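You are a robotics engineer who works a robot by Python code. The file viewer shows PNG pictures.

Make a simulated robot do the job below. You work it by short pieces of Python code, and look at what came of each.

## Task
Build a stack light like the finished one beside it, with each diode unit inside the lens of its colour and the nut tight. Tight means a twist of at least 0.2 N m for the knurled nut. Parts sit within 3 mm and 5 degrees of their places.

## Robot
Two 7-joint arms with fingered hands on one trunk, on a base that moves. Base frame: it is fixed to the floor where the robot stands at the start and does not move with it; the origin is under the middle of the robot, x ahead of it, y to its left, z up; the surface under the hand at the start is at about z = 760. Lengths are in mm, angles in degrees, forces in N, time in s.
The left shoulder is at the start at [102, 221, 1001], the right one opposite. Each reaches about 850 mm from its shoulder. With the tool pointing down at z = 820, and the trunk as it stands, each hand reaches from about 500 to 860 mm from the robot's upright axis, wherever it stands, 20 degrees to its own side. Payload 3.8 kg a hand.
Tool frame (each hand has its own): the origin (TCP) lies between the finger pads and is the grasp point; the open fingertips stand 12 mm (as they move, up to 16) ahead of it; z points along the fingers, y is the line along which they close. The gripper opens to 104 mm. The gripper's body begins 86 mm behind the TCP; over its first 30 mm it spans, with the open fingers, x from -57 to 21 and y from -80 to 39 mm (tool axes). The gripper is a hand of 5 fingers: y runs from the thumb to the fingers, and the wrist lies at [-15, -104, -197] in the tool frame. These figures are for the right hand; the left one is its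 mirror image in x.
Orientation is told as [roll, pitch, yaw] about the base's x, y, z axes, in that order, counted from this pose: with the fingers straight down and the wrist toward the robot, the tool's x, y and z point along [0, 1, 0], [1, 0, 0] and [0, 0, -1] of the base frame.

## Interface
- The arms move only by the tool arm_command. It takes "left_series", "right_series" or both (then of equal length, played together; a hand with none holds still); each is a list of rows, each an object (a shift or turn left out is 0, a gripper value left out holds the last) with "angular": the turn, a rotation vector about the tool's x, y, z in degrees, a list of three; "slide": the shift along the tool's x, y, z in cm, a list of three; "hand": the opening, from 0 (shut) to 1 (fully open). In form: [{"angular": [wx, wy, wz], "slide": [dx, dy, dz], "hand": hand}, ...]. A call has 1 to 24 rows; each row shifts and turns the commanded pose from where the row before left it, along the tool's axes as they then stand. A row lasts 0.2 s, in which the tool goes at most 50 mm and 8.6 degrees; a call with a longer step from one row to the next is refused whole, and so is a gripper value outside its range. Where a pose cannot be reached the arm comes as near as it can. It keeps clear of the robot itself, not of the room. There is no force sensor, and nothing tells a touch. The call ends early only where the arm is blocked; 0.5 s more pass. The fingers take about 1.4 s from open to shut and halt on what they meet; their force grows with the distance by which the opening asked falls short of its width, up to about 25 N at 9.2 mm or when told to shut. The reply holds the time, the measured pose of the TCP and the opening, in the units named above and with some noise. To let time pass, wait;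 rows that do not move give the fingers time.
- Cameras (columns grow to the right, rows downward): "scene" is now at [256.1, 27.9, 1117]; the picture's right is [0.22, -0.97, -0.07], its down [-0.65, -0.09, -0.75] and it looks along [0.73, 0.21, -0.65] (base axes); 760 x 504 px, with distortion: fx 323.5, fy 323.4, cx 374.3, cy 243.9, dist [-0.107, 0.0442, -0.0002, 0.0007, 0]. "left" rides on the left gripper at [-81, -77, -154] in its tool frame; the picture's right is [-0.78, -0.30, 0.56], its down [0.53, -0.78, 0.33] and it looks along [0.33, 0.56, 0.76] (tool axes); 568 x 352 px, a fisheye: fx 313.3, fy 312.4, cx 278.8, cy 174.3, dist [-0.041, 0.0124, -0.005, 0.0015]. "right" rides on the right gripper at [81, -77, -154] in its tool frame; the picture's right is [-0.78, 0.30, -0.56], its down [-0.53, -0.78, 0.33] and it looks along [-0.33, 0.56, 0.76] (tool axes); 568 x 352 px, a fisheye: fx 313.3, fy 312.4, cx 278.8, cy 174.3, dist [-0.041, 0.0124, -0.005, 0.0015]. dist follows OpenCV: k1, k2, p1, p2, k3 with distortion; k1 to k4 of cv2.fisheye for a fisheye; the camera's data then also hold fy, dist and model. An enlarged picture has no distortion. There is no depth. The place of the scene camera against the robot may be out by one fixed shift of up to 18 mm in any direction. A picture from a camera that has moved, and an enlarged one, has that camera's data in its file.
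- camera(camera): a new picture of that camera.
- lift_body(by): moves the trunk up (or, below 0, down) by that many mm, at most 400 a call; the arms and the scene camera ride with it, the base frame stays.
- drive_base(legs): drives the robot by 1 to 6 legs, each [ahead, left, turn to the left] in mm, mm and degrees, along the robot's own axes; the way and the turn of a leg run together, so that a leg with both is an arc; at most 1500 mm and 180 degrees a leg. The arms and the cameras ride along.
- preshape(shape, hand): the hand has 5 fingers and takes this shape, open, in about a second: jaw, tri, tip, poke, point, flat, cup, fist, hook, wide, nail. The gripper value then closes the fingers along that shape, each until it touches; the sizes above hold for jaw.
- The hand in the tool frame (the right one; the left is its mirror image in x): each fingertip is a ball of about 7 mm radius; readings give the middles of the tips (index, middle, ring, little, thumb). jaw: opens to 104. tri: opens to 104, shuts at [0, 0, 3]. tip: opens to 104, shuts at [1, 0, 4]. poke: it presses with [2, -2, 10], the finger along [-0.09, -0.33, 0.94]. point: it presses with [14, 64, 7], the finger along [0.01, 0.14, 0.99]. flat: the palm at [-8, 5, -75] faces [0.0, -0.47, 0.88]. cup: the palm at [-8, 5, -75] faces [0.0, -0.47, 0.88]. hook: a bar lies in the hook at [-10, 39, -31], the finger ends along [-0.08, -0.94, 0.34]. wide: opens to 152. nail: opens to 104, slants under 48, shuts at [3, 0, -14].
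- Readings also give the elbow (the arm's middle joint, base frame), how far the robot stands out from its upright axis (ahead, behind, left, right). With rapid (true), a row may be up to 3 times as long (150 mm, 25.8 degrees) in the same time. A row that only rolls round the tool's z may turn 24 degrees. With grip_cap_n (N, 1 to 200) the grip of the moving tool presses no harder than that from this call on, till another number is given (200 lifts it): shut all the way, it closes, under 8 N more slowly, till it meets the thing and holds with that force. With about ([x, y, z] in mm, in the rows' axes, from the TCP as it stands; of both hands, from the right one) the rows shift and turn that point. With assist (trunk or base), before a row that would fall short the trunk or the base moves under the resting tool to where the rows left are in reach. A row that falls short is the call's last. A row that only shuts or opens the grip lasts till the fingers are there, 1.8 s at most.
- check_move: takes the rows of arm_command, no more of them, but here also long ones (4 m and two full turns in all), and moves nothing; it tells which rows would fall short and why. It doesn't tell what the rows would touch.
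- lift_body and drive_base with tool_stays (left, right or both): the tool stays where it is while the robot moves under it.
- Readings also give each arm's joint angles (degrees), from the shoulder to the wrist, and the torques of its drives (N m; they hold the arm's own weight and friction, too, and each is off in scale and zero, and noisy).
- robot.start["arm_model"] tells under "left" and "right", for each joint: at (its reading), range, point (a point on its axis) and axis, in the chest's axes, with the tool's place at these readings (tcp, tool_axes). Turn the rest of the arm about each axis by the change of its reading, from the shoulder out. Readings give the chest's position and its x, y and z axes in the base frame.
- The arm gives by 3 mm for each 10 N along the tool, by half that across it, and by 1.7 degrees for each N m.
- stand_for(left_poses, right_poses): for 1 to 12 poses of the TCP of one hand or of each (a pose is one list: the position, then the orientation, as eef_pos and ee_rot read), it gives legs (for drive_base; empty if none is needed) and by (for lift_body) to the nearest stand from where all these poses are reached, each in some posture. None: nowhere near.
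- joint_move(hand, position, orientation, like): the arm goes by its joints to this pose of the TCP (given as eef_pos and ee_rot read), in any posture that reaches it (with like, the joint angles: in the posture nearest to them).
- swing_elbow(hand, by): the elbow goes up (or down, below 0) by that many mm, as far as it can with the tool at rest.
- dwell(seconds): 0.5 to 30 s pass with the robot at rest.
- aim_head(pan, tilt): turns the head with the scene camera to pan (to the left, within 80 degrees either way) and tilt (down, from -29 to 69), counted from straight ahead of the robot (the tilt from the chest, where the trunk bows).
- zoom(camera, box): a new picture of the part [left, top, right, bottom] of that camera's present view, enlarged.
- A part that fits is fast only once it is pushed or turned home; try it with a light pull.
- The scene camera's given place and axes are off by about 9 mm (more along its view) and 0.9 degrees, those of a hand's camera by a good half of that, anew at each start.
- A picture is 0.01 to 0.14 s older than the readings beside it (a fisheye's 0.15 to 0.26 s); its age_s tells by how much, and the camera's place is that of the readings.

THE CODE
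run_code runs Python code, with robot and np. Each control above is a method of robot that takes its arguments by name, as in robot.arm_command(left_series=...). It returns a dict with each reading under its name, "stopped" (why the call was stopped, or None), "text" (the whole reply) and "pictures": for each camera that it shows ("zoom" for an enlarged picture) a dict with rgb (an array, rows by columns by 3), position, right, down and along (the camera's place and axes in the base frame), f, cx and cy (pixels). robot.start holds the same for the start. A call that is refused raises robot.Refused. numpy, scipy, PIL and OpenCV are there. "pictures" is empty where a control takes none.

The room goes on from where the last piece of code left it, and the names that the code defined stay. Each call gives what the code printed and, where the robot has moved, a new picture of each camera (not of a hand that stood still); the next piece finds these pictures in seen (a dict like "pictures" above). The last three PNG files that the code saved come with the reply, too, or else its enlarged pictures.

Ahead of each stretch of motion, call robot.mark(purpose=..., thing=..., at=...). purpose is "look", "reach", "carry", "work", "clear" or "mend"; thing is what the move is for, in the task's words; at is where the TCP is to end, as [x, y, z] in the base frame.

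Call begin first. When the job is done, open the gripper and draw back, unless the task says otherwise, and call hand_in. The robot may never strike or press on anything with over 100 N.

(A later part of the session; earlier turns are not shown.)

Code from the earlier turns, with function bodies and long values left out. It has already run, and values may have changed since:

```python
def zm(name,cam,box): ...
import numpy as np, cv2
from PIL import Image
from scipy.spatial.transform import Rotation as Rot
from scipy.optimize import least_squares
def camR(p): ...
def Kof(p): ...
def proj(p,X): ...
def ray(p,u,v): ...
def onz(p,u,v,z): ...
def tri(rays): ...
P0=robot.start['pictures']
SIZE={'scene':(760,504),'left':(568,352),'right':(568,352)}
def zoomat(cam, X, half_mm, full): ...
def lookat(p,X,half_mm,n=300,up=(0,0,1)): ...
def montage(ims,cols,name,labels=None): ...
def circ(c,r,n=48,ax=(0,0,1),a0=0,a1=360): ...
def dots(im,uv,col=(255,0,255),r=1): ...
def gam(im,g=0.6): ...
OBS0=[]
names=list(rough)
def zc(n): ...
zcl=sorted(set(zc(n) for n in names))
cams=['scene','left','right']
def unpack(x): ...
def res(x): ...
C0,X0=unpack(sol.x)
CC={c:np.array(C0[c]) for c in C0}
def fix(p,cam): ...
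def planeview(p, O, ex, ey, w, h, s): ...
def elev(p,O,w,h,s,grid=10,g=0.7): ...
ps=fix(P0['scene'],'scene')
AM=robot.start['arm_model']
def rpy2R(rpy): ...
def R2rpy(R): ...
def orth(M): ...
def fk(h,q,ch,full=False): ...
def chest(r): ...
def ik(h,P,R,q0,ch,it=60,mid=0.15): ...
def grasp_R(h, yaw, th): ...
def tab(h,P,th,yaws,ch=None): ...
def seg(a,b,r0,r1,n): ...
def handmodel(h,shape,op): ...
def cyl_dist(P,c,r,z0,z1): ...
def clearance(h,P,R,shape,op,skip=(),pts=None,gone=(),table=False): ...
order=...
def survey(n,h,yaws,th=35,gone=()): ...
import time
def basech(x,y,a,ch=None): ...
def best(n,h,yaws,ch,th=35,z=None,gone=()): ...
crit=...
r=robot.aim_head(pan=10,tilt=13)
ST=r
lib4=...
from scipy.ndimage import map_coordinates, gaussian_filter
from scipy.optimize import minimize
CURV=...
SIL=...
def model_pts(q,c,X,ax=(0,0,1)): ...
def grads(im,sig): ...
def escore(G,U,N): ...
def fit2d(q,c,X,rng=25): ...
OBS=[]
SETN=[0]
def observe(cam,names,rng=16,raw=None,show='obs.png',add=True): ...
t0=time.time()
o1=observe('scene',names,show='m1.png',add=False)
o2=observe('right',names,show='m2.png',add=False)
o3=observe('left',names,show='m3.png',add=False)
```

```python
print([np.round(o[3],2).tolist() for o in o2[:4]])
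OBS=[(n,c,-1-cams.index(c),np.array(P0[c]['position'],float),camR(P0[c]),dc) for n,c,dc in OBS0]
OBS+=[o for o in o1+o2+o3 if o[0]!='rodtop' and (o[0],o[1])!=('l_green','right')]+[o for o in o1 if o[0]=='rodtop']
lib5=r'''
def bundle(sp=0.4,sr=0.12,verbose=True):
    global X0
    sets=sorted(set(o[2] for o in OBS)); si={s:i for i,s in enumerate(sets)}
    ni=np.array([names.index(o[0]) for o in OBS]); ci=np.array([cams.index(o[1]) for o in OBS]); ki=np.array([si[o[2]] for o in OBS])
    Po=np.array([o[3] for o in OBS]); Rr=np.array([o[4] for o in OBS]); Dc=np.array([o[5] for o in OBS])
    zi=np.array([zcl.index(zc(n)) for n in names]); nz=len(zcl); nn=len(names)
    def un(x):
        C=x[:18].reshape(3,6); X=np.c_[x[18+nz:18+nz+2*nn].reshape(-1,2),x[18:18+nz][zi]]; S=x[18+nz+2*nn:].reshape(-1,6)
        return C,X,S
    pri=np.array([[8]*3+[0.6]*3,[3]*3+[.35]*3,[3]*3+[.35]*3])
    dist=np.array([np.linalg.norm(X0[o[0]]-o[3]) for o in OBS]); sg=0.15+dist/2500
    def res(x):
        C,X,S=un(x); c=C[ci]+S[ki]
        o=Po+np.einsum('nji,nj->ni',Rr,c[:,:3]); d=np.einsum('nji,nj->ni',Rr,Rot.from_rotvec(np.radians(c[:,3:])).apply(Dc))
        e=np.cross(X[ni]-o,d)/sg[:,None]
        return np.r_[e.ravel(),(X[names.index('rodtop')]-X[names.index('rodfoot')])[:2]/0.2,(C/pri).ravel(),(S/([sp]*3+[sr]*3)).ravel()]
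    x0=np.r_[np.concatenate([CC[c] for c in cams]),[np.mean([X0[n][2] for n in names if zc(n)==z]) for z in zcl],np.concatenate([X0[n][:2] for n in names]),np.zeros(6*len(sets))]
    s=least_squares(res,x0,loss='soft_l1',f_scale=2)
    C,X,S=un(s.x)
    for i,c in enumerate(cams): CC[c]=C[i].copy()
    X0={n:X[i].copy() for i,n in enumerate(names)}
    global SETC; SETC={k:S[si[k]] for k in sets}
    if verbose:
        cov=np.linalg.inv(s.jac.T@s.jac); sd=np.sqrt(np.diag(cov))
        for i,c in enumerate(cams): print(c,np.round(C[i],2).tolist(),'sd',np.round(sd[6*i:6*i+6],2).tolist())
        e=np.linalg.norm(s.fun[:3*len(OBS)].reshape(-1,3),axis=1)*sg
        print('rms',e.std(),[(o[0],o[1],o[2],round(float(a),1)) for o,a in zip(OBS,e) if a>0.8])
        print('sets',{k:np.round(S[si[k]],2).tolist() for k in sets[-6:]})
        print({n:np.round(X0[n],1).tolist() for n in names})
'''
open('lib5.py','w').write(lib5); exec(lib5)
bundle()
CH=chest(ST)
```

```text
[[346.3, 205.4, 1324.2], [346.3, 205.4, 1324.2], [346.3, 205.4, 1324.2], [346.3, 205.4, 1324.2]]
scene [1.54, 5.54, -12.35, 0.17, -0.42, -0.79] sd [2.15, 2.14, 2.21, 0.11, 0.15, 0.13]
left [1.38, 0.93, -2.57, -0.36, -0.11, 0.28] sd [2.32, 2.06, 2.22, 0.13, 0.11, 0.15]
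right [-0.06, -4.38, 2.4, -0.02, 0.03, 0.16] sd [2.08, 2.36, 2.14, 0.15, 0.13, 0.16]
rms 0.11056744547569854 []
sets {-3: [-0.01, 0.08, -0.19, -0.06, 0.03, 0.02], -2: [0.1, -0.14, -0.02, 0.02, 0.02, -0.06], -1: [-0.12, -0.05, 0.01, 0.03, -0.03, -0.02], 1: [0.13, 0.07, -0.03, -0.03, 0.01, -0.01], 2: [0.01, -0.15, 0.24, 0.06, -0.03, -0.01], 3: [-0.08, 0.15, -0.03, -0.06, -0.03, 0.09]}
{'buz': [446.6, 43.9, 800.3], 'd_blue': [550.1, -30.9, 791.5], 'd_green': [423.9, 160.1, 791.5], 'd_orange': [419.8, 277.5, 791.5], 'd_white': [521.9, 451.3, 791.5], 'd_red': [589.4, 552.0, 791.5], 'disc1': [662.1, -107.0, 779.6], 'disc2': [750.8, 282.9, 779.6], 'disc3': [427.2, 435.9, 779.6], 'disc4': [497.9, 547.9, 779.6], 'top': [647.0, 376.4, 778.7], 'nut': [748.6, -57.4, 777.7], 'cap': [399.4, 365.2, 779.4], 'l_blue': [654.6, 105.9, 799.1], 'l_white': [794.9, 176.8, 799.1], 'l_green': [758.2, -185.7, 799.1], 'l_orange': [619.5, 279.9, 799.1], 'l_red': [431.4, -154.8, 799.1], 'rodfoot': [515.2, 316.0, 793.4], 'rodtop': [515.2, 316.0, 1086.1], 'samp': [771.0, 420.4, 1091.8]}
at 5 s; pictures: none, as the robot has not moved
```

```python
mot=r'''
from scipy.spatial.transform import Slerp
CMD={}
def meas(h,r=None):
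    r=r or ST; return np.array(r[h+'_eef_pos'],float),rpy2R(r[h+'_ee_rot'])
def sync(h): CMD[h]=meas(h)
def rang(A,B): return np.degrees(np.linalg.norm(Rot.from_matrix(A.T@B).as_rotvec()))
def dense(wps,blend):
    # wps: list of (pos,R); corners are rounded
    R_0=wps[0][1]
    V=[np.array(p,float) for p,_ in wps]; Q=[Rot.from_matrix(R) for _,R in wps]
    def lerp(a,b,t): return (a[0]+(b[0]-a[0])*t, a[1]*Rot.from_rotvec((a[1].inv()*b[1]).as_rotvec()*t))
    W=list(zip(V,Q)); out=[W[0]]
    def line(a,b):
        for t in np.linspace(0,1,25)[1:]: out.append(lerp(a,b,t))
    for i in range(1,len(W)-1):
        bl=blend[i-1] if hasattr(blend,'__len__') else blend
        l0=np.linalg.norm(V[i]-V[i-1]); l1=np.linalg.norm(V[i+1]-V[i])
        a=lerp(W[i],W[i-1],min(bl/max(l0,1e-6),0.5 if i>1 else 0.9)); b=lerp(W[i],W[i+1],min(bl/max(l1,1e-6),0.5 if i<len(W)-2 else 0.9))
        line(out[-1],a)
        for t in np.linspace(0,1,17)[1:]: out.append(lerp(lerp(a,W[i],t),lerp(W[i],b,t),t))
    line(out[-1],W[-1])
    return out,lerp
def plan(h,wps,blend=50,v=44,w=7.8,v0=0.3,v1=0.2,acc=0.3,n=None,start=None):
    D,lerp=dense([start or CMD[h]]+list(wps),blend)
    ds=np.array([max(np.linalg.norm(b[0]-a[0])/v,np.degrees((a[1].inv()*b[1]).magnitude())/w,1e-9) for a,b in zip(D,D[1:])])
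    s=np.r_[0,np.cumsum(ds)]; L=s[-1]
    g=np.linspace(0,L,400); vel=np.minimum(1,np.minimum(np.sqrt((v0/2)**2+2*acc*g),np.sqrt((v1/2)**2+2*acc*0.7*(L-g))))
    T=np.r_[0,np.cumsum(np.diff(g)/((vel[1:]+vel[:-1])/2))]
    N=max(int(np.ceil(T[-1])),1,n or 1)
    ss=np.interp(np.linspace(0,T[-1],N+1)[1:],T,g); out=[]
    for x in ss:
        i=min(np.searchsorted(s,x,side='right')-1,len(ds)-1); p,q=lerp(D[i],D[i+1],min(1,(x-s[i])/ds[i])); out.append((p,q.as_matrix()))
    return out
def torows(start,poses,hand=None):
    rows=[]; p,R=start
    for k,(p2,R2) in enumerate(poses):
        row={'angular':np.degrees(Rot.from_matrix(R.T@R2).as_rotvec()).round(4).tolist(),'slide':(R.T@(p2-p)/10).round(4).tolist()}
        hv=hand[k] if isinstance(hand,(list,tuple)) else (hand if k==0 else None)
        if hv is not None: row['hand']=float(hv)
        rows.append(row); p,R=p2,R2
    return rows
def simcheck(h,poses,shape,op,skip=(),q=None):
    q=np.array(ST[h+'_joint angles']) if q is None else q; ch=chest(ST); worst={}; mm=(999,0,0); lo,hi=np.array(AM[h]['range']).T; me=0
    for k,(p,R) in enumerate(poses):
        q,ep,er,pts=ik(h,p,R,q,ch,16); m=np.minimum(q-lo,hi-q); me=max(me,ep)
        if m.min()<mm[0]: mm=(round(m.min()),int(m.argmin()+1),k)
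        for n,d in clearance(h,p,R,shape,op,skip=skip,pts=pts,table=True).items():
            if d<worst.get(n,(1e9,))[0]: worst[n]=(int(d),k)
    print(h,len(poses),'rows; joint margin',mm,'ikerr %.1f'%me,'qend',q.round(0),'clear',sorted(worst.items(),key=lambda a:a[1])[:4])
def chk(h,poses,start=None):
    st=start or CMD[h]
    for i in range(0,1):
        sub=poses if len(poses)<=24 else [poses[j] for j in np.linspace(0,len(poses)-1,24).round().astype(int)]
        r=robot.check_move(**{h+'_series':torows(st,sub)}); print('check:',r['text'][:600])
def report(h):
    p,R=meas(h); c=CMD[h]
    print(h,'t',ST['time_s'],'pos',p,'err',np.round(p-c[0],1),'rot err',np.round(np.degrees(Rot.from_matrix(R@c[1].T).as_rotvec()),2).tolist(),'open',ST[h+'_opening'],'q',np.round(ST[h+'_joint angles']),'chest z',ST['chest position'][2])
def run(moves,hands=None,quiet=False,**kw):
    # moves: {hand: poses}; the shorter series waits at its end
    global ST
    hands=hands or {}
    N=max(len(v) for v in moves.values()); rows={}; full={}
    for h,ps_ in moves.items():
        hv=hands.get(h)
        if isinstance(hv,(list,tuple)): hv=list(hv)+[None]*(N-len(hv))
        full[h]=list(ps_)+[ps_[-1]]*(N-len(ps_)); rows[h]=torows(CMD[h],full[h],hv)
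    k=int(np.ceil(N/24)); cuts=np.linspace(0,N,k+1).round().astype(int)
    for a,b in zip(cuts,cuts[1:]):
        ST=robot.arm_command(**{h+'_series':rows[h][a:b] for h in rows},**kw)
        for h in rows: CMD[h]=full[h][b-1]
        if ST['stopped']:
            print('STOPPED',ST['stopped'],ST['text'][:500])
            for h in rows: report(h); sync(h)
            raise RuntimeError('stopped')
    if not quiet:
        for h in rows: report(h)
    return ST
def gpose(h,X,yaw,th=35,gz=6):
    R=grasp_R(h,yaw,th); return np.array(X,float)-gz*R[:,2],R
def up(P,dz): return (P[0]+[0,0,dz],P[1])
def tips(h):
    p,R=meas(h); return np.array(ST[h+'_fingertips'])@R.T+p
'''
open('mot.py','w').write(mot); exec(mot)
sync('left'); sync('right')
TZ=763.3
for yaw in (25,35,45):
    G=gpose('right',np.r_[X0['buz'][:2],TZ+23],yaw)
    pl=plan('right',[up(G,130),up(G,40),G],blend=[100,10])
    simcheck('right',pl,'tri',80,skip=('buz',)); chk('right',pl)
```

```text
right 13 rows; joint margin (6, 6, 0) ikerr 0.0 qend [  83.   84.  -74.  128.  -81.   37. -153.] clear [('table', (11, 12)), ('d_blue', (35, 12)), ('l_red', (65, 12)), ('d_green', (89, 12))]
check: every row is in reach
right fingertips at the last pose, as now bent (base frame): [[495.0, 73.0, 794.0], [502.0, 60.0, 783.0], [462.0, -10.0, 822.0], [466.0, -24.0, 821.0], [392.0, 16.0, 790.0]]
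right 13 rows; joint margin (3, 7, 12) ikerr 0.0 qend [  75.   80.  -64.  121.  -70.   44. -169.] clear [('table', (11, 12)), ('d_blue', (30, 12)), ('l_red', (68, 12)), ('d_green', (81, 11))]
check: every row is in reach
right fingertips at the last pose, as now bent (base frame): [[490.0, 81.0, 794.0], [498.0, 70.0, 783.0], [471.0, -6.0, 822.0], [477.0, -19.0, 821.0], [397.0, 7.0, 790.0]]
right 13 rows; joint margin (0, 7, 8) ikerr 3.4 qend [  46.   64.  -27.  115.  -76.   65. -172.] clear [('table', (11, 12)), ('d_blue', (31, 12)), ('d_green', (73, 11)), ('l_red', (73, 12))]
check: right hand would fall short: row 13 (row 13: joint 7 at its end (1 is at the shoulder); short by 10.0 mm and 1.0 degrees; another posture of the arm reaches the last pose; with assist the robot looks for a place from which the rows are in reach)
right fingertips at the last pose, as now bent (base frame): [[482.0, 88.0, 794.0], [493.0, 79.0, 783.0], [479.0, -1.0, 822.0], [488.0, -12.0, 821.0], [404.0, -1.0, 790.0]]
at 5 s; pictures: scene
```

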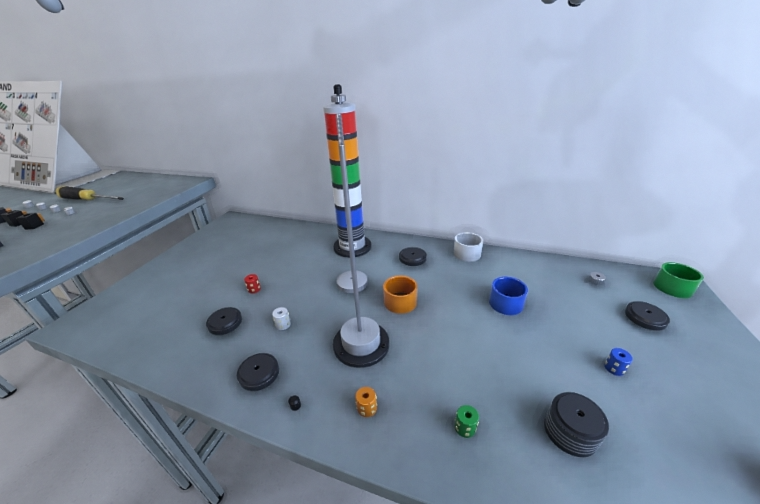

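```python
G=gpose('right',np.r_[X0['buz'][:2],TZ+23],25)
pl=plan('right',[up(G,150),up(G,38)],blend=[100])
robot.mark(purpose='reach',thing='buzzer (ribbed unit)',at=G[0].tolist())
run({'right':pl},{'right':0.77})
print(ST['right_fingertips'],tips('right'))
```

```text
right t 7.8 pos [446.6  39.2 829.5] err [-1.4 -1.5  0.3] rot err [0.31, -0.19, -0.1] open 80.5 q [  81.   86.  -65.  129.  -78.   41. -151.] chest z 1013.5
[[8.3, 46.6, 3.4], [-9.1, 47.6, 3.8], [-24.9, -7.1, -55.6], [-37.5, -8.6, -62.1], [-0.4, -48.1, 3.0]] [[485.2  66.7 831.8]
 [492.   54.5 821.4]
 [462.1 -11.4 860.5]
 [466.6 -24.7 858.6]
 [402.4  20.2 826.6]]
at 8 s; pictures: scene, right
```

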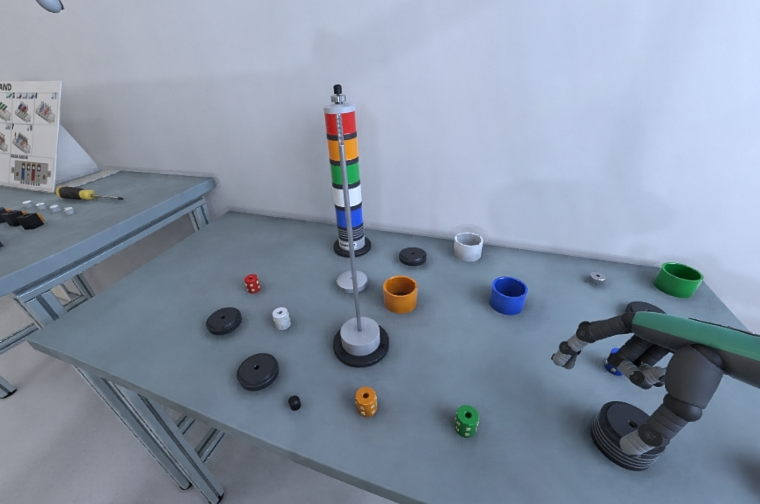

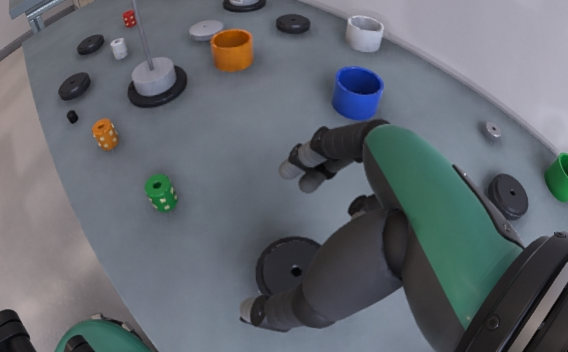

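```python
print(ST['text'])
rs=robot.camera(camera='scene')['pictures']['scene']; rr=robot.camera(camera='right')['pictures']['right']
print(onz(fix(rr,'right'),297,270,800.3), onz(fix(rs,'scene'),630,420,800.3))
a=zm('a','scene',[530,320,720,480]); b=zm('b','right',[220,210,360,345])
```

```text
time_s: 7.8
left_eef_pos: [386.4, 532.9, 1187.6]
left_ee_rot: [0.0, 0.0, 6.0]
left_opening: 104.0
left_shape: tip
left_fingertips: [[1.1, 57.6, 1.8], [8.4, -4.1, -47.6], [24.7, -7.6, -55.5], [37.3, -9.1, -61.5], [0.1, -59.7, 1.6]]
left_joint angles: [146.3, 62.3, -65.1, 89.6, 90.0, -115.2, 27.3]
left_joint torques: [8.57, -4.68, 4.2, -1.01, -0.22, 0.78, 0.05]
left_elbow: [131.0, 633.9, 1109.5]
right_eef_pos: [446.6, 39.2, 829.5]
right_ee_rot: [35.2, -0.3, 24.9]
right_opening: 80.5
right_shape: tri
right_fingertips: [[8.3, 46.6, 3.4], [-9.1, 47.6, 3.8], [-24.9, -7.1, -55.6], [-37.5, -8.6, -62.1], [-0.4, -48.1, 3.0]]
right_joint angles: [81.1, 85.6, -65.2, 128.8, -78.1, 41.4, -151.1]
right_joint torques: [8.15, 2.64, 7.15, 1.17, -0.17, -0.98, -0.03]
right_elbow: [167.3, -344.5, 989.8]
right joints allow a turn about the tool's z of: [340.0, -10.0]
trunk travel left (down, up): [-100.0, 356.0]
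robot x, y, heading: [-35.9, 145.0, 6.1]
stands out: [551.0, 354.0, 537.0, 579.0]
chest position: [26.4, 151.3, 1013.5]
chest axes: [[0.9405, 0.1001, -0.3246], [-0.1058, 0.9944, 0.0], [0.3228, 0.0344, 0.9458]]
head pan, tilt: [9.9, 12.9]
[446.8  23.7 800.3] [450.7  -4.3 800.3]
at 8 s; pictures: a.png, b.png
```

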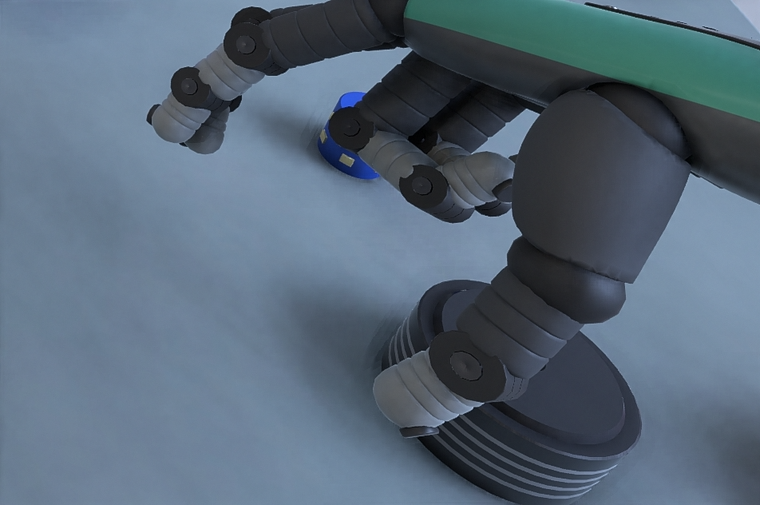

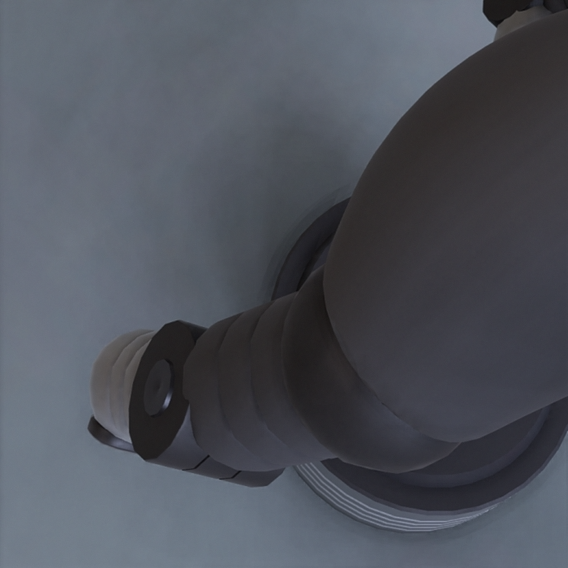

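```python
s_old=seen['right']['rgb'] if 'right' in seen else None
print(seen.keys())
pa=fix(a,'scene'); im=gam(pa['rgb']).copy(); dots(im,proj(pa,tips('right')),r=3)
print(proj(pa,tips('right')))
montage([im]+([s_old,rr['rgb']] if s_old is not None else [rr['rgb']]),2,'m1.png')
X0['buz'][:2]=[450.7,-4.3]
OBS=[o for o in OBS if o[0]!='buz']
oa=observe('right',['d_green','d_orange','l_blue','l_orange','rodfoot','disc1','nut','l_white','disc2','disc3','d_white'],show='m2.png',add=False)
ob=observe('scene',['buz'],rng=30,show='m3.png',add=False)
```

```text
dict_keys(['scene', 'right', 'left'])
[[173.9 130.8]
 [199.  140.4]
 [490.8 182.7]
 [532.1 183.4]
 [407.  410.2]]
at 8 s; pictures: m1.png, m2.png, m3.png
```

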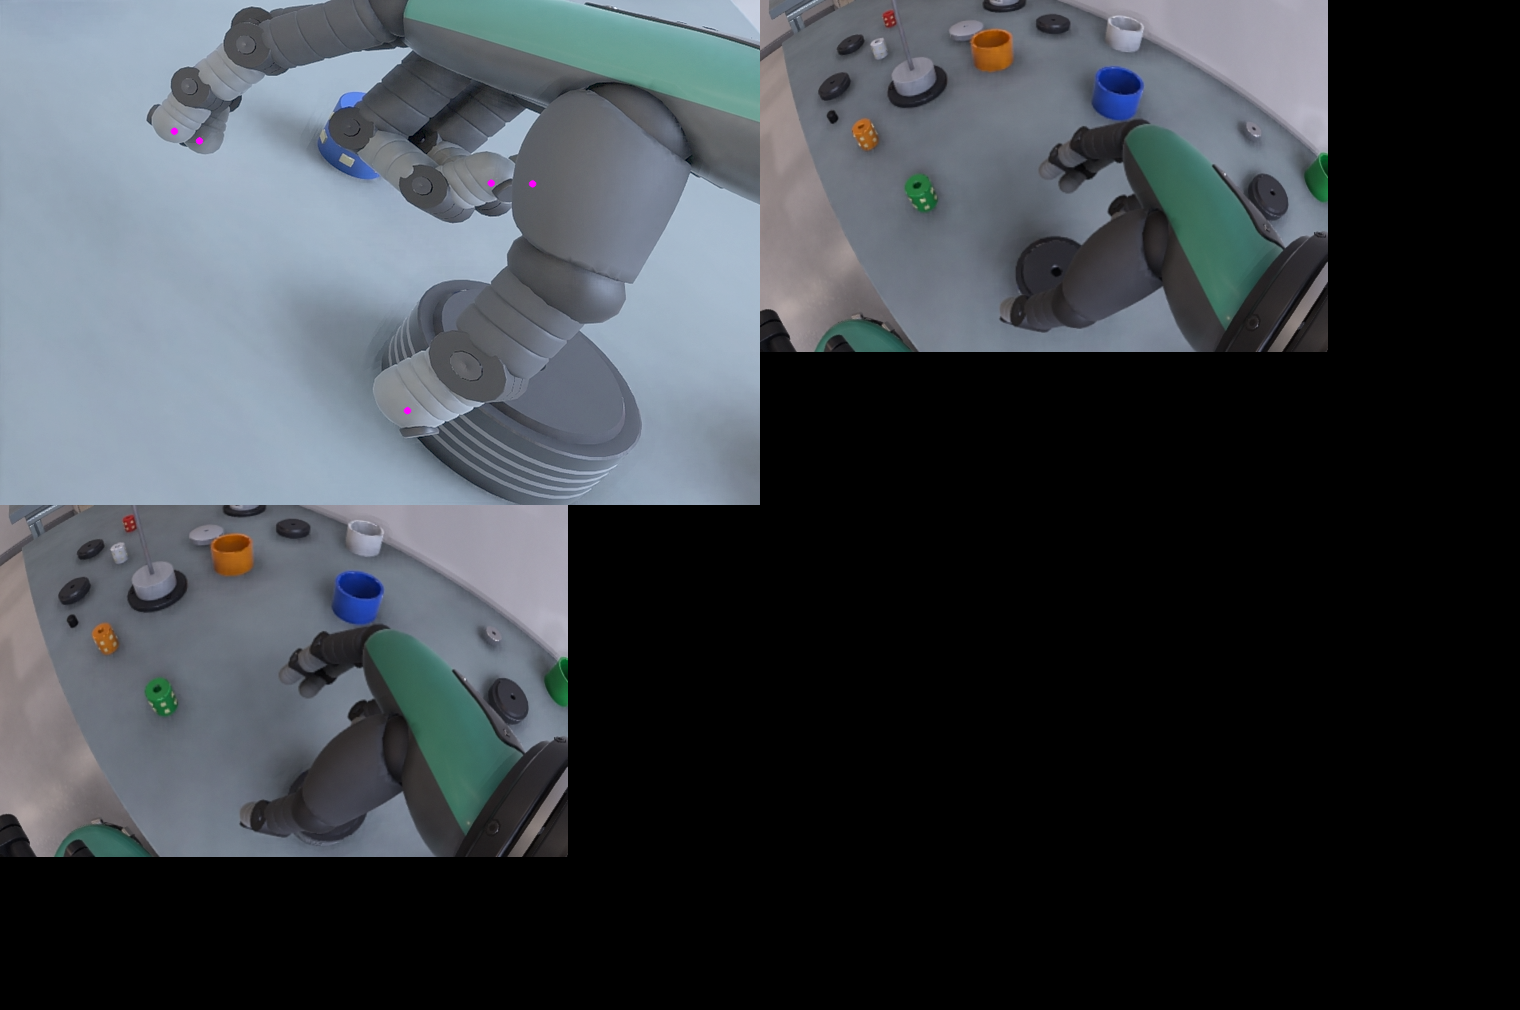

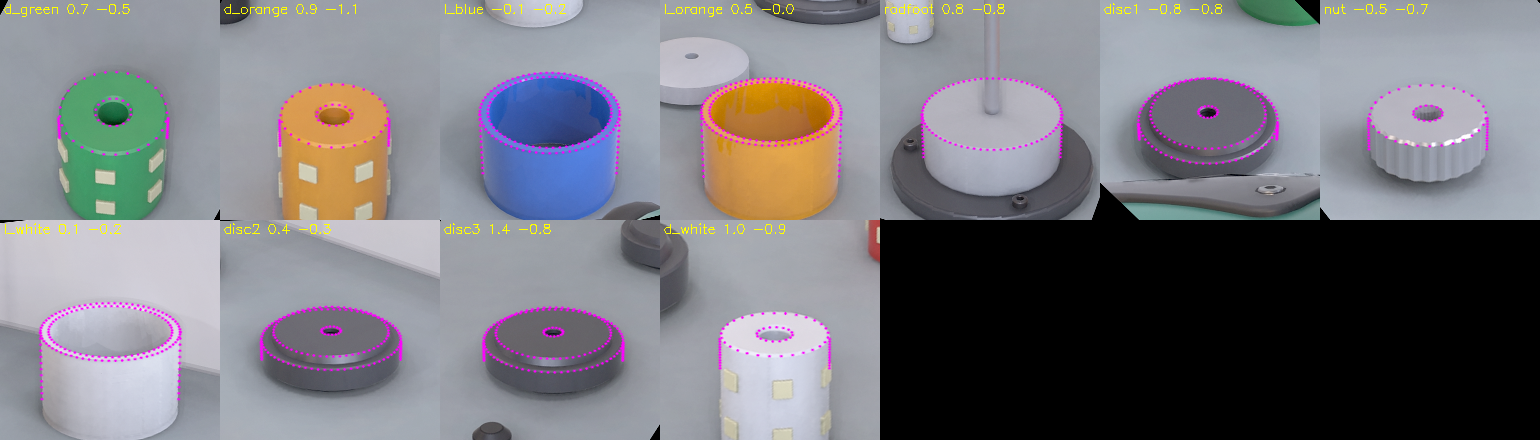

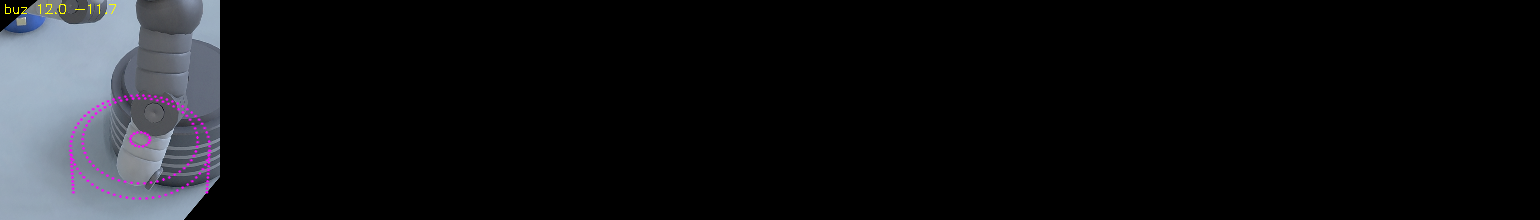

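```python
rs=robot.camera(camera='scene'); print(rs['text']); rs=rs['pictures']['scene']; rr=robot.camera(camera='right')['pictures']['right']
a=fix(robot.zoom(camera='scene',box=[570,350,740,500])['pictures']['zoom'],'scene')
top=gam(planeview(a,[455,-15,800.3],[0,-1,0],[1,0,0],140,140,5))
montage([rs['rgb'],top],2,'m1.png'); Image.fromarray(rr['rgb']).save('m2.png')
```

```text
taken
at 8 s; pictures: m1.png, m2.png
```

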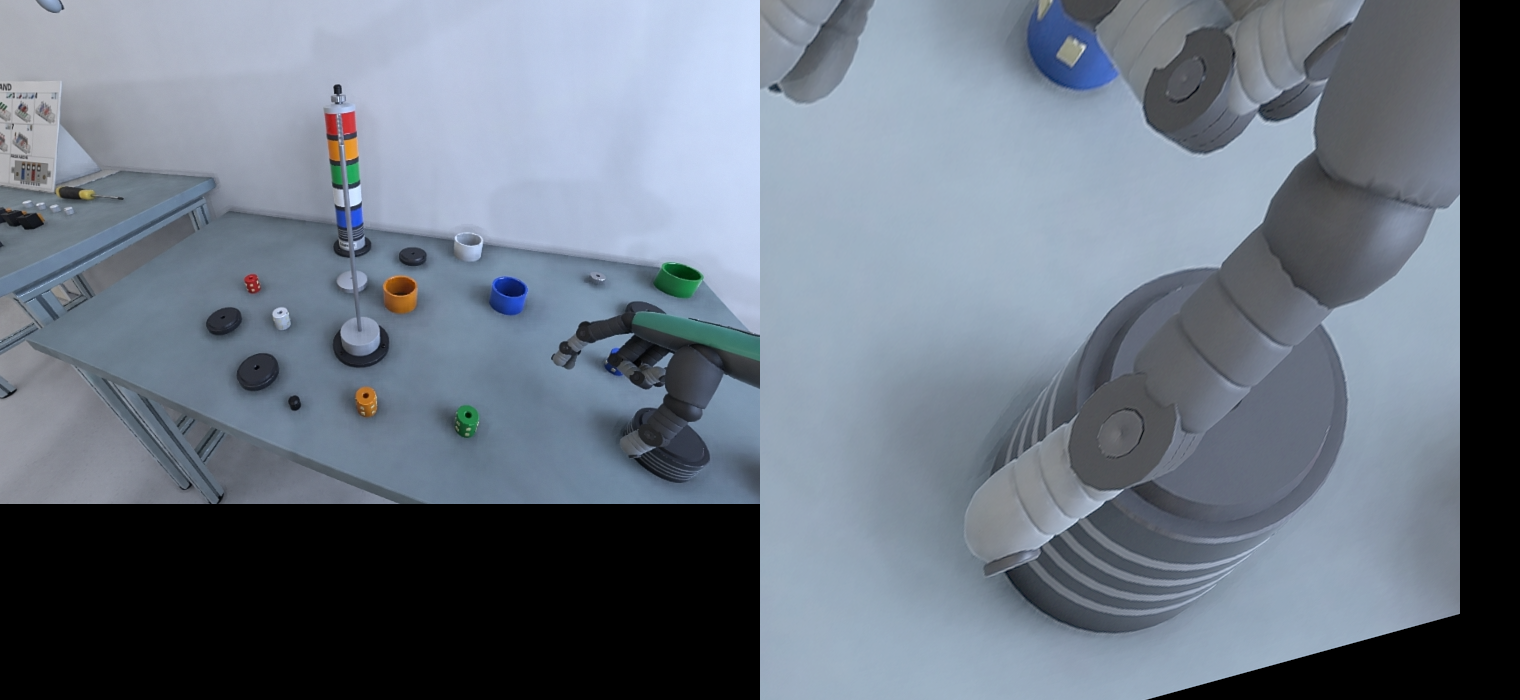

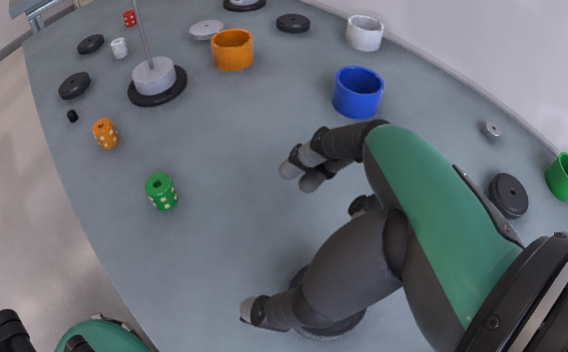

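```python
OBS+=oa
names_all=list(names)
X0['buz']=np.array([446.4,-37.2,800.3])
# keep the buzzer in the fit through one hand-made observation
q=lookat(a,X0['buz'],44); o,d=ray(q,149.5,149.5)
zraw=robot.zoom(camera='scene',box=[570,350,740,500])['pictures']['zoom']
SETN[0]+=1
bz=X0['buz'].copy()
names=[n for n in names if n!='buz']; zcl=sorted(set(zc(n) for n in names))
bundle()
X0['buz']=bz+[0,0,X0['disc1'][2]-779.6]
TZ=X0['l_blue'][2]-36; print(TZ)
ST=dict(ST)
for yaw in (-10,0,10,20,25):
    G=gpose('right',np.r_[X0['buz'][:2],TZ+23],yaw)
    pl=plan('right',[up(G,38),G],blend=[10])
    print(yaw); simcheck('right',pl,'tri',80,skip=('buz',))
```

```text
scene [-0.62, 5.94, -11.88, 0.19, -0.39, -0.75] sd [1.18, 2.06, 1.42, 0.11, 0.14, 0.12]
left [-0.3, 2.1, -1.8, -0.33, -0.11, 0.32] sd [1.65, 1.8, 1.38, 0.13, 0.11, 0.14]
right [-1.63, -5.6, 1.71, -0.09, 0.02, 0.2] sd [1.5, 2.08, 1.19, 0.1, 0.11, 0.14]
rms 0.1145143638240602 []
sets {-2: [0.11, -0.11, -0.01, 0.01, 0.04, -0.06], -1: [-0.04, -0.06, -0.01, 0.03, -0.03, -0.02], 1: [0.04, 0.08, -0.01, -0.02, 0.01, -0.01], 2: [-0.06, -0.15, 0.34, 0.1, -0.01, 0.01], 3: [-0.12, 0.15, -0.02, -0.05, -0.05, 0.1], 4: [0.02, -0.04, -0.11, -0.05, -0.03, -0.01]}
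{'d_blue': [550.0, -29.0, 790.7], 'd_green': [423.9, 162.2, 790.7], 'd_orange': [419.8, 279.8, 790.7], 'd_white': [522.3, 453.7, 790.7], 'd_red': [590.0, 554.6, 790.7], 'disc1': [661.9, -105.2, 778.9], 'disc2': [751.2, 284.9, 778.9], 'disc3': [427.4, 438.4, 778.9], 'disc4': [498.3, 550.4, 778.9], 'top': [647.4, 378.6, 778.1], 'nut': [748.6, -55.8, 776.9], 'cap': [399.5, 367.7, 778.7], 'l_blue': [654.6, 107.9, 798.6], 'l_white': [795.1, 178.6, 798.6], 'l_green': [757.9, -184.0, 798.6], 'l_orange': [619.7, 282.0, 798.6], 'l_red': [431.0, -152.9, 798.6], 'rodfoot': [515.4, 318.2, 792.7], 'rodtop': [515.4, 318.2, 1085.7], 'samp': [771.5, 422.4, 1091.5]}
762.5916060661755
-10
right 9 rows; joint margin (0, 4, 6) ikerr 0.5 qend [  74.  105.  -71.  143. -127.   30.  -91.] clear [('l_red', (10, 8)), ('table', (11, 8)), ('d_blue', (36, 8)), ('d_green', (104, 0))]
0
right 8 rows; joint margin (5, 4, 5) ikerr 0.0 qend [  70.  104.  -67.  138. -104.   25. -119.] clear [('table', (11, 7)), ('l_red', (16, 7)), ('d_blue', (33, 7)), ('d_green', (105, 0))]
10
right 6 rows; joint margin (11, 4, 3) ikerr 0.0 qend [  77.  101.  -71.  132.  -80.   28. -149.] clear [('table', (11, 5)), ('l_red', (21, 5)), ('d_blue', (29, 5)), ('d_green', (110, 0))]
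20
right 6 rows; joint margin (2, 7, 5) ikerr 0.0 qend [  82.   97.  -75.  126.  -65.   35. -170.] clear [('table', (11, 5)), ('d_blue', (24, 5)), ('l_red', (27, 5)), ('d_green', (109, 0))]
25
right 6 rows; joint margin (0, 7, 3) ikerr 3.6 qend [  87.   95.  -80.  123.  -60.   39. -172.] clear [('table', (11, 5)), ('d_blue', (22, 5)), ('l_red', (31, 5)), ('d_green', (108, 0))]
at 8 s; pictures: 175_zoom.png
```

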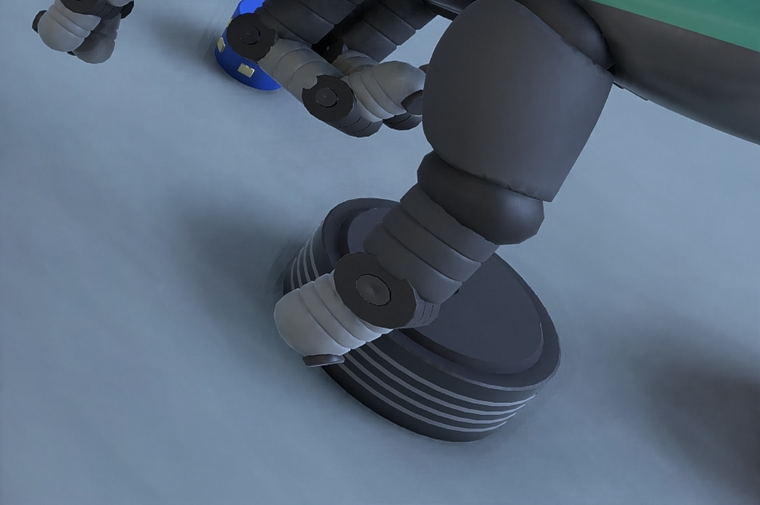

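```python
X0['buz'][:2]=[446.4,-35.3]
G=gpose('right',np.r_[X0['buz'][:2],TZ+23],11)
pl=plan('right',[up(G,40),up(G,14)],blend=[14])
chk('right',pl)
robot.mark(purpose='reach',thing='buzzer (ribbed unit), at the place it slid to',at=G[0].tolist())
run({'right':pl})
def refresh():
    global ST
    return ST
ob=observe('right',['buz'],rng=24,show='m1.png',add=False)
def obs_pos(o,z):
    c=CC[o[1]]; R=o[4]; p=o[3]+R.T@c[:3]; d=R.T@Rot.from_rotvec(np.radians(c[3:])).apply(o[5]); return p+d*(z-p[2])/d[2]
print(obs_pos(ob[0],X0['buz'][2]))
```

```text
check: every row is in reach
right fingertips at the last pose, as now bent (base frame): [[490.0, -21.0, 807.0], [492.0, -35.0, 797.0], [448.0, -92.0, 837.0], [449.0, -106.0, 835.0], [398.0, -47.0, 803.0]]
right t 9.7 pos [445.4 -40.  803.3] err [-1.7 -1.3 -1.2] rot err [0.26, 0.25, -0.2] open 80.5 q [  79.  102.  -70.  132.  -76.   31. -151.] chest z 1010.1
[445.  -38.  799.6]
at 10 s; pictures: scene, right, m1.png
```

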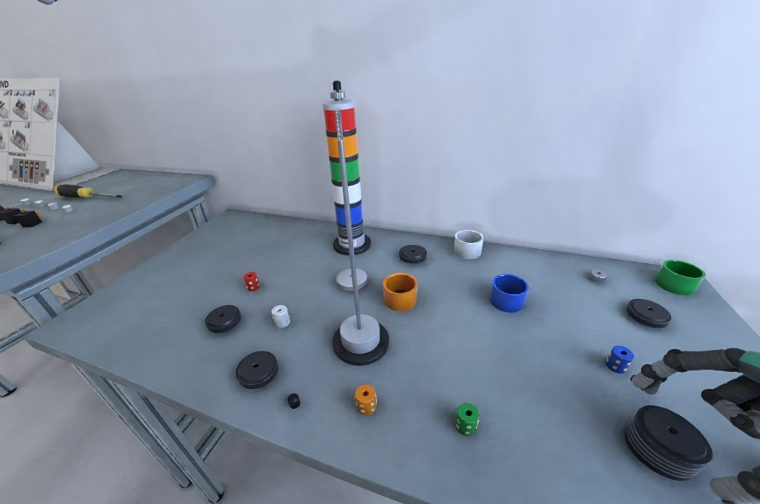

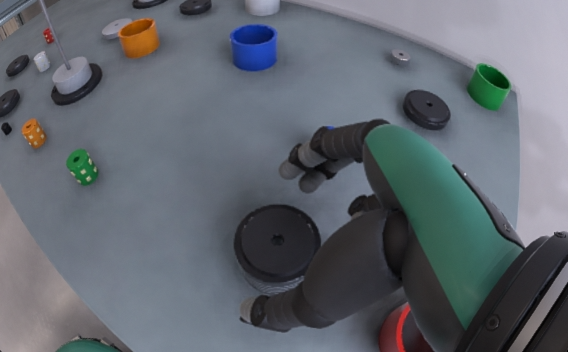

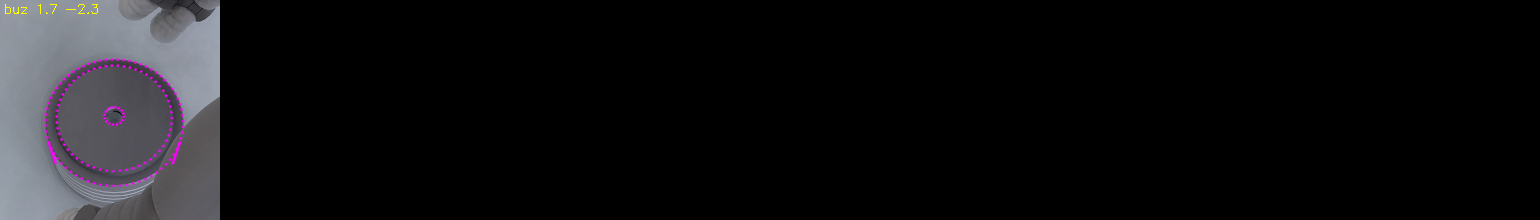

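```python
sync('right')
G=gpose('right',[445.3,-37.5,TZ+23],11,gz=5)
pl=plan('right',[G],v=8)
run({'right':pl+[G]},{'right':[None]*len(pl)+[0.0]},grip_cap_n=12)
print(ST['right_fingertips'],tips('right'))
```

```text
right t 12.9 pos [445.5 -39.7 791.2] err [-0.3  0.6  1.5] rot err [-0.41, 0.02, 0.0] open 48.9 q [  78.  101.  -71.  132.  -79.   29. -150.] chest z 1010.1
[[7.9, 30.7, 4.6], [-7.8, 31.6, 2.8], [-25.1, -6.8, -60.5], [-35.7, -7.8, -66.4], [-0.4, -34.1, 2.6]] [[ 473.9  -24.9  791.8]
 [ 477.4  -38.4  784.4]
 [ 449.4  -95.   826.8]
 [ 450.7 -107.   825.6]
 [ 411.8  -45.1  788.9]]
at 13 s; pictures: scene, right
```

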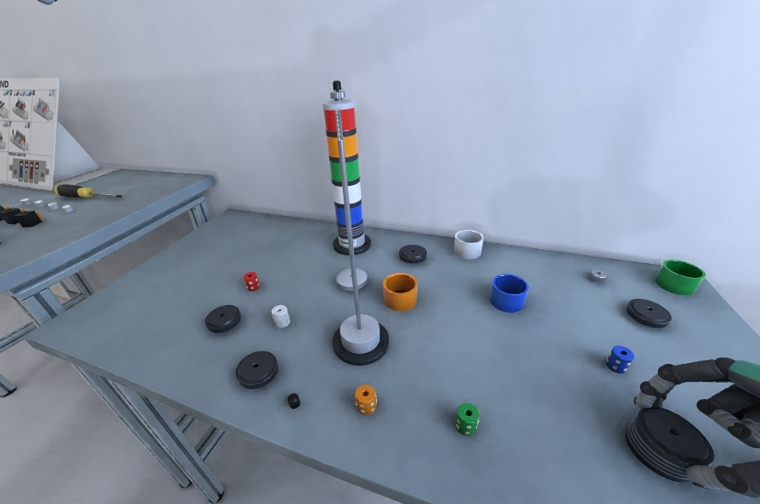

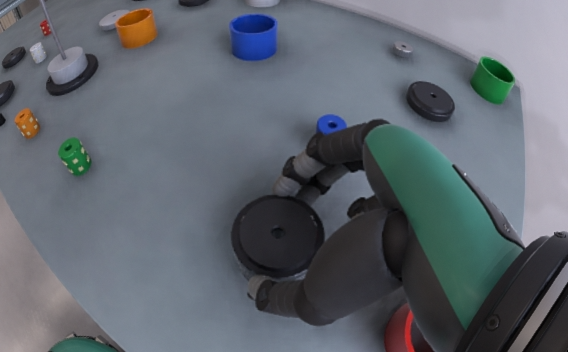

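```python
def inhand(h,n,X=None,show='ih.png'):
    # place of the part's top centre in the tool frame while it still stands on the table
    ob=observe(h,[n],rng=20,show=show,add=False)
    X=obs_pos(ob[0],X0[n][2]); p,R=meas(h)
    return R.T@(X-p), R.T@np.array([0,0,1.]), X
T,AX,X=inhand('right','buz'); print(T,AX.round(3).tolist(),X)
HOLD={'right':dict(n='buz',T=T,AX=AX,H=37)}
def over(h,yaw,gap,th=35,xy=None):
    Hd=HOLD[h]; R=grasp_R(h,yaw,th)
    # turn so that the part's axis is upright
    a=R@Hd['AX']; v=np.cross(a,[0,0,1.]); R=Rot.from_rotvec(v/np.linalg.norm(v)*np.arcsin(np.linalg.norm(v))).as_matrix()@R if np.linalg.norm(v)>1e-9 else R
    top=np.r_[X0['rodtop'][:2] if xy is None else xy,X0['rodtop'][2]+gap+Hd['H']]
    return top-R@Hd['T'],R
sync('right')
Hv=over('right',18,6)
p0=CMD['right']
mid=(np.array([Hv[0][0]-15,Hv[0][1]-110,Hv[0][2]+30]),Hv[1])
pl=plan('right',[up(p0,110),mid,up(Hv,22),Hv],blend=[80,80,18])
simcheck('right',pl,'tri',56,skip=('buz',)); chk('right',pl)
print(np.array([p for p,_ in pl]))
```

```text
[ 6.3  0.4 -5.9] [0.568, -0.002, -0.823] [445.5 -37.8 799.6]
right 17 rows; joint margin (11, 4, 1) ikerr 0.0 qend [ 129.   18.  -68.   79.  -90.   73. -112.] clear [('table', (24, 0)), ('l_red', (31, 0)), ('rod', (34, 16)), ('d_blue', (40, 0))]
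check: every row is in reach
right fingertips at the last pose, as now bent (base frame): [[541.0, 334.0, 1123.0], [545.0, 321.0, 1114.0], [524.0, 261.0, 1156.0], [527.0, 249.0, 1155.0], [481.0, 307.0, 1119.0]]
[[ 445.5  -39.7  803.5]
 [ 445.5  -39.6  827.8]
 [ 446.5  -35.4  863.8]
 [ 449.4  -22.2  903.4]
 [ 454.3   -0.4  938.8]
 [ 460.6   27.6  969.3]
 [ 467.1   56.7  998.8]
 [ 473.6   85.9 1028.3]
 [ 480.1  115.  1057.8]
 [ 486.6  144.1 1087.3]
 [ 493.2  174.6 1115.3]
 [ 500.   209.9 1136.8]
 [ 506.3  248.9 1146.4]
 [ 510.9  282.1 1144.8]
 [ 514.3  306.8 1141.7]
 [ 515.5  316.1 1128.7]
 [ 515.6  316.4 1120.3]]
at 13 s; pictures: scene, ih.png
```

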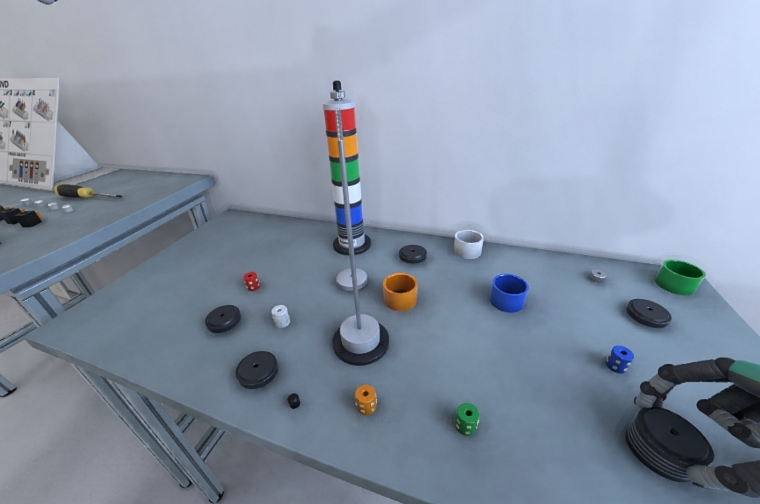

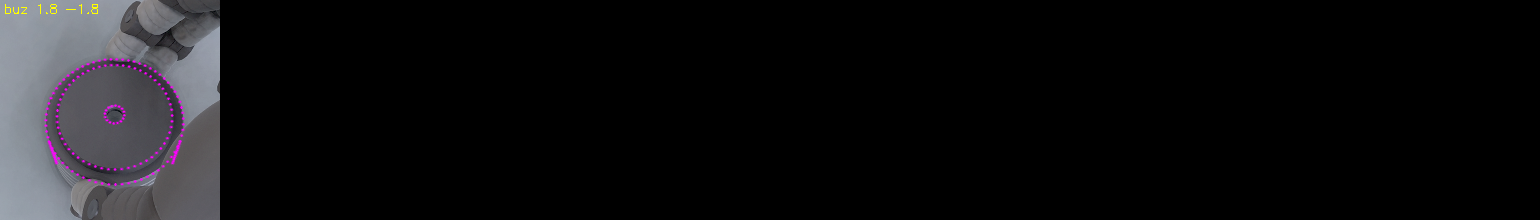

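```python
robot.mark(purpose='carry',thing='buzzer (ribbed unit) onto the rod',at=[515.6,316.4,821])
run({'right':pl})
print(ST['right_fingertips'])
RT=X0['rodtop']
def views(cams_,X,half):
    V={}
    for c in cams_:
        raw=robot.camera(camera=c)['pictures'][c]; pf=fix(raw,c)
        Xr=raw['position']+camR(raw).T@(camR(pf)@(X-pf['position']))
        z=zoomat(c,Xr,half,raw)
        if z is not None: V[c]=fix(z,c)
    return V
V=views(['scene','left','right'],RT+[0,0,18],55)
montage([gam(lookat(V[c],RT+[0,0,18],48,480)['rgb']) for c in V],3,'m1.png',list(V))
```

```text
right t 16.8 pos [ 513.1  314.3 1120.5] err [-2.5 -2.1  0.2] rot err [0.25, -0.44, 0.1] open 48.5 q [ 125.   17.  -63.   81.  -95.   77. -112.] chest z 1009.9
[[8.1, 30.6, 4.4], [-7.7, 29.9, 3.4], [-24.8, -5.8, -65.0], [-37.8, -6.2, -69.9], [-0.4, -34.1, 2.6]]
at 17 s; pictures: scene, right, m1.png
```

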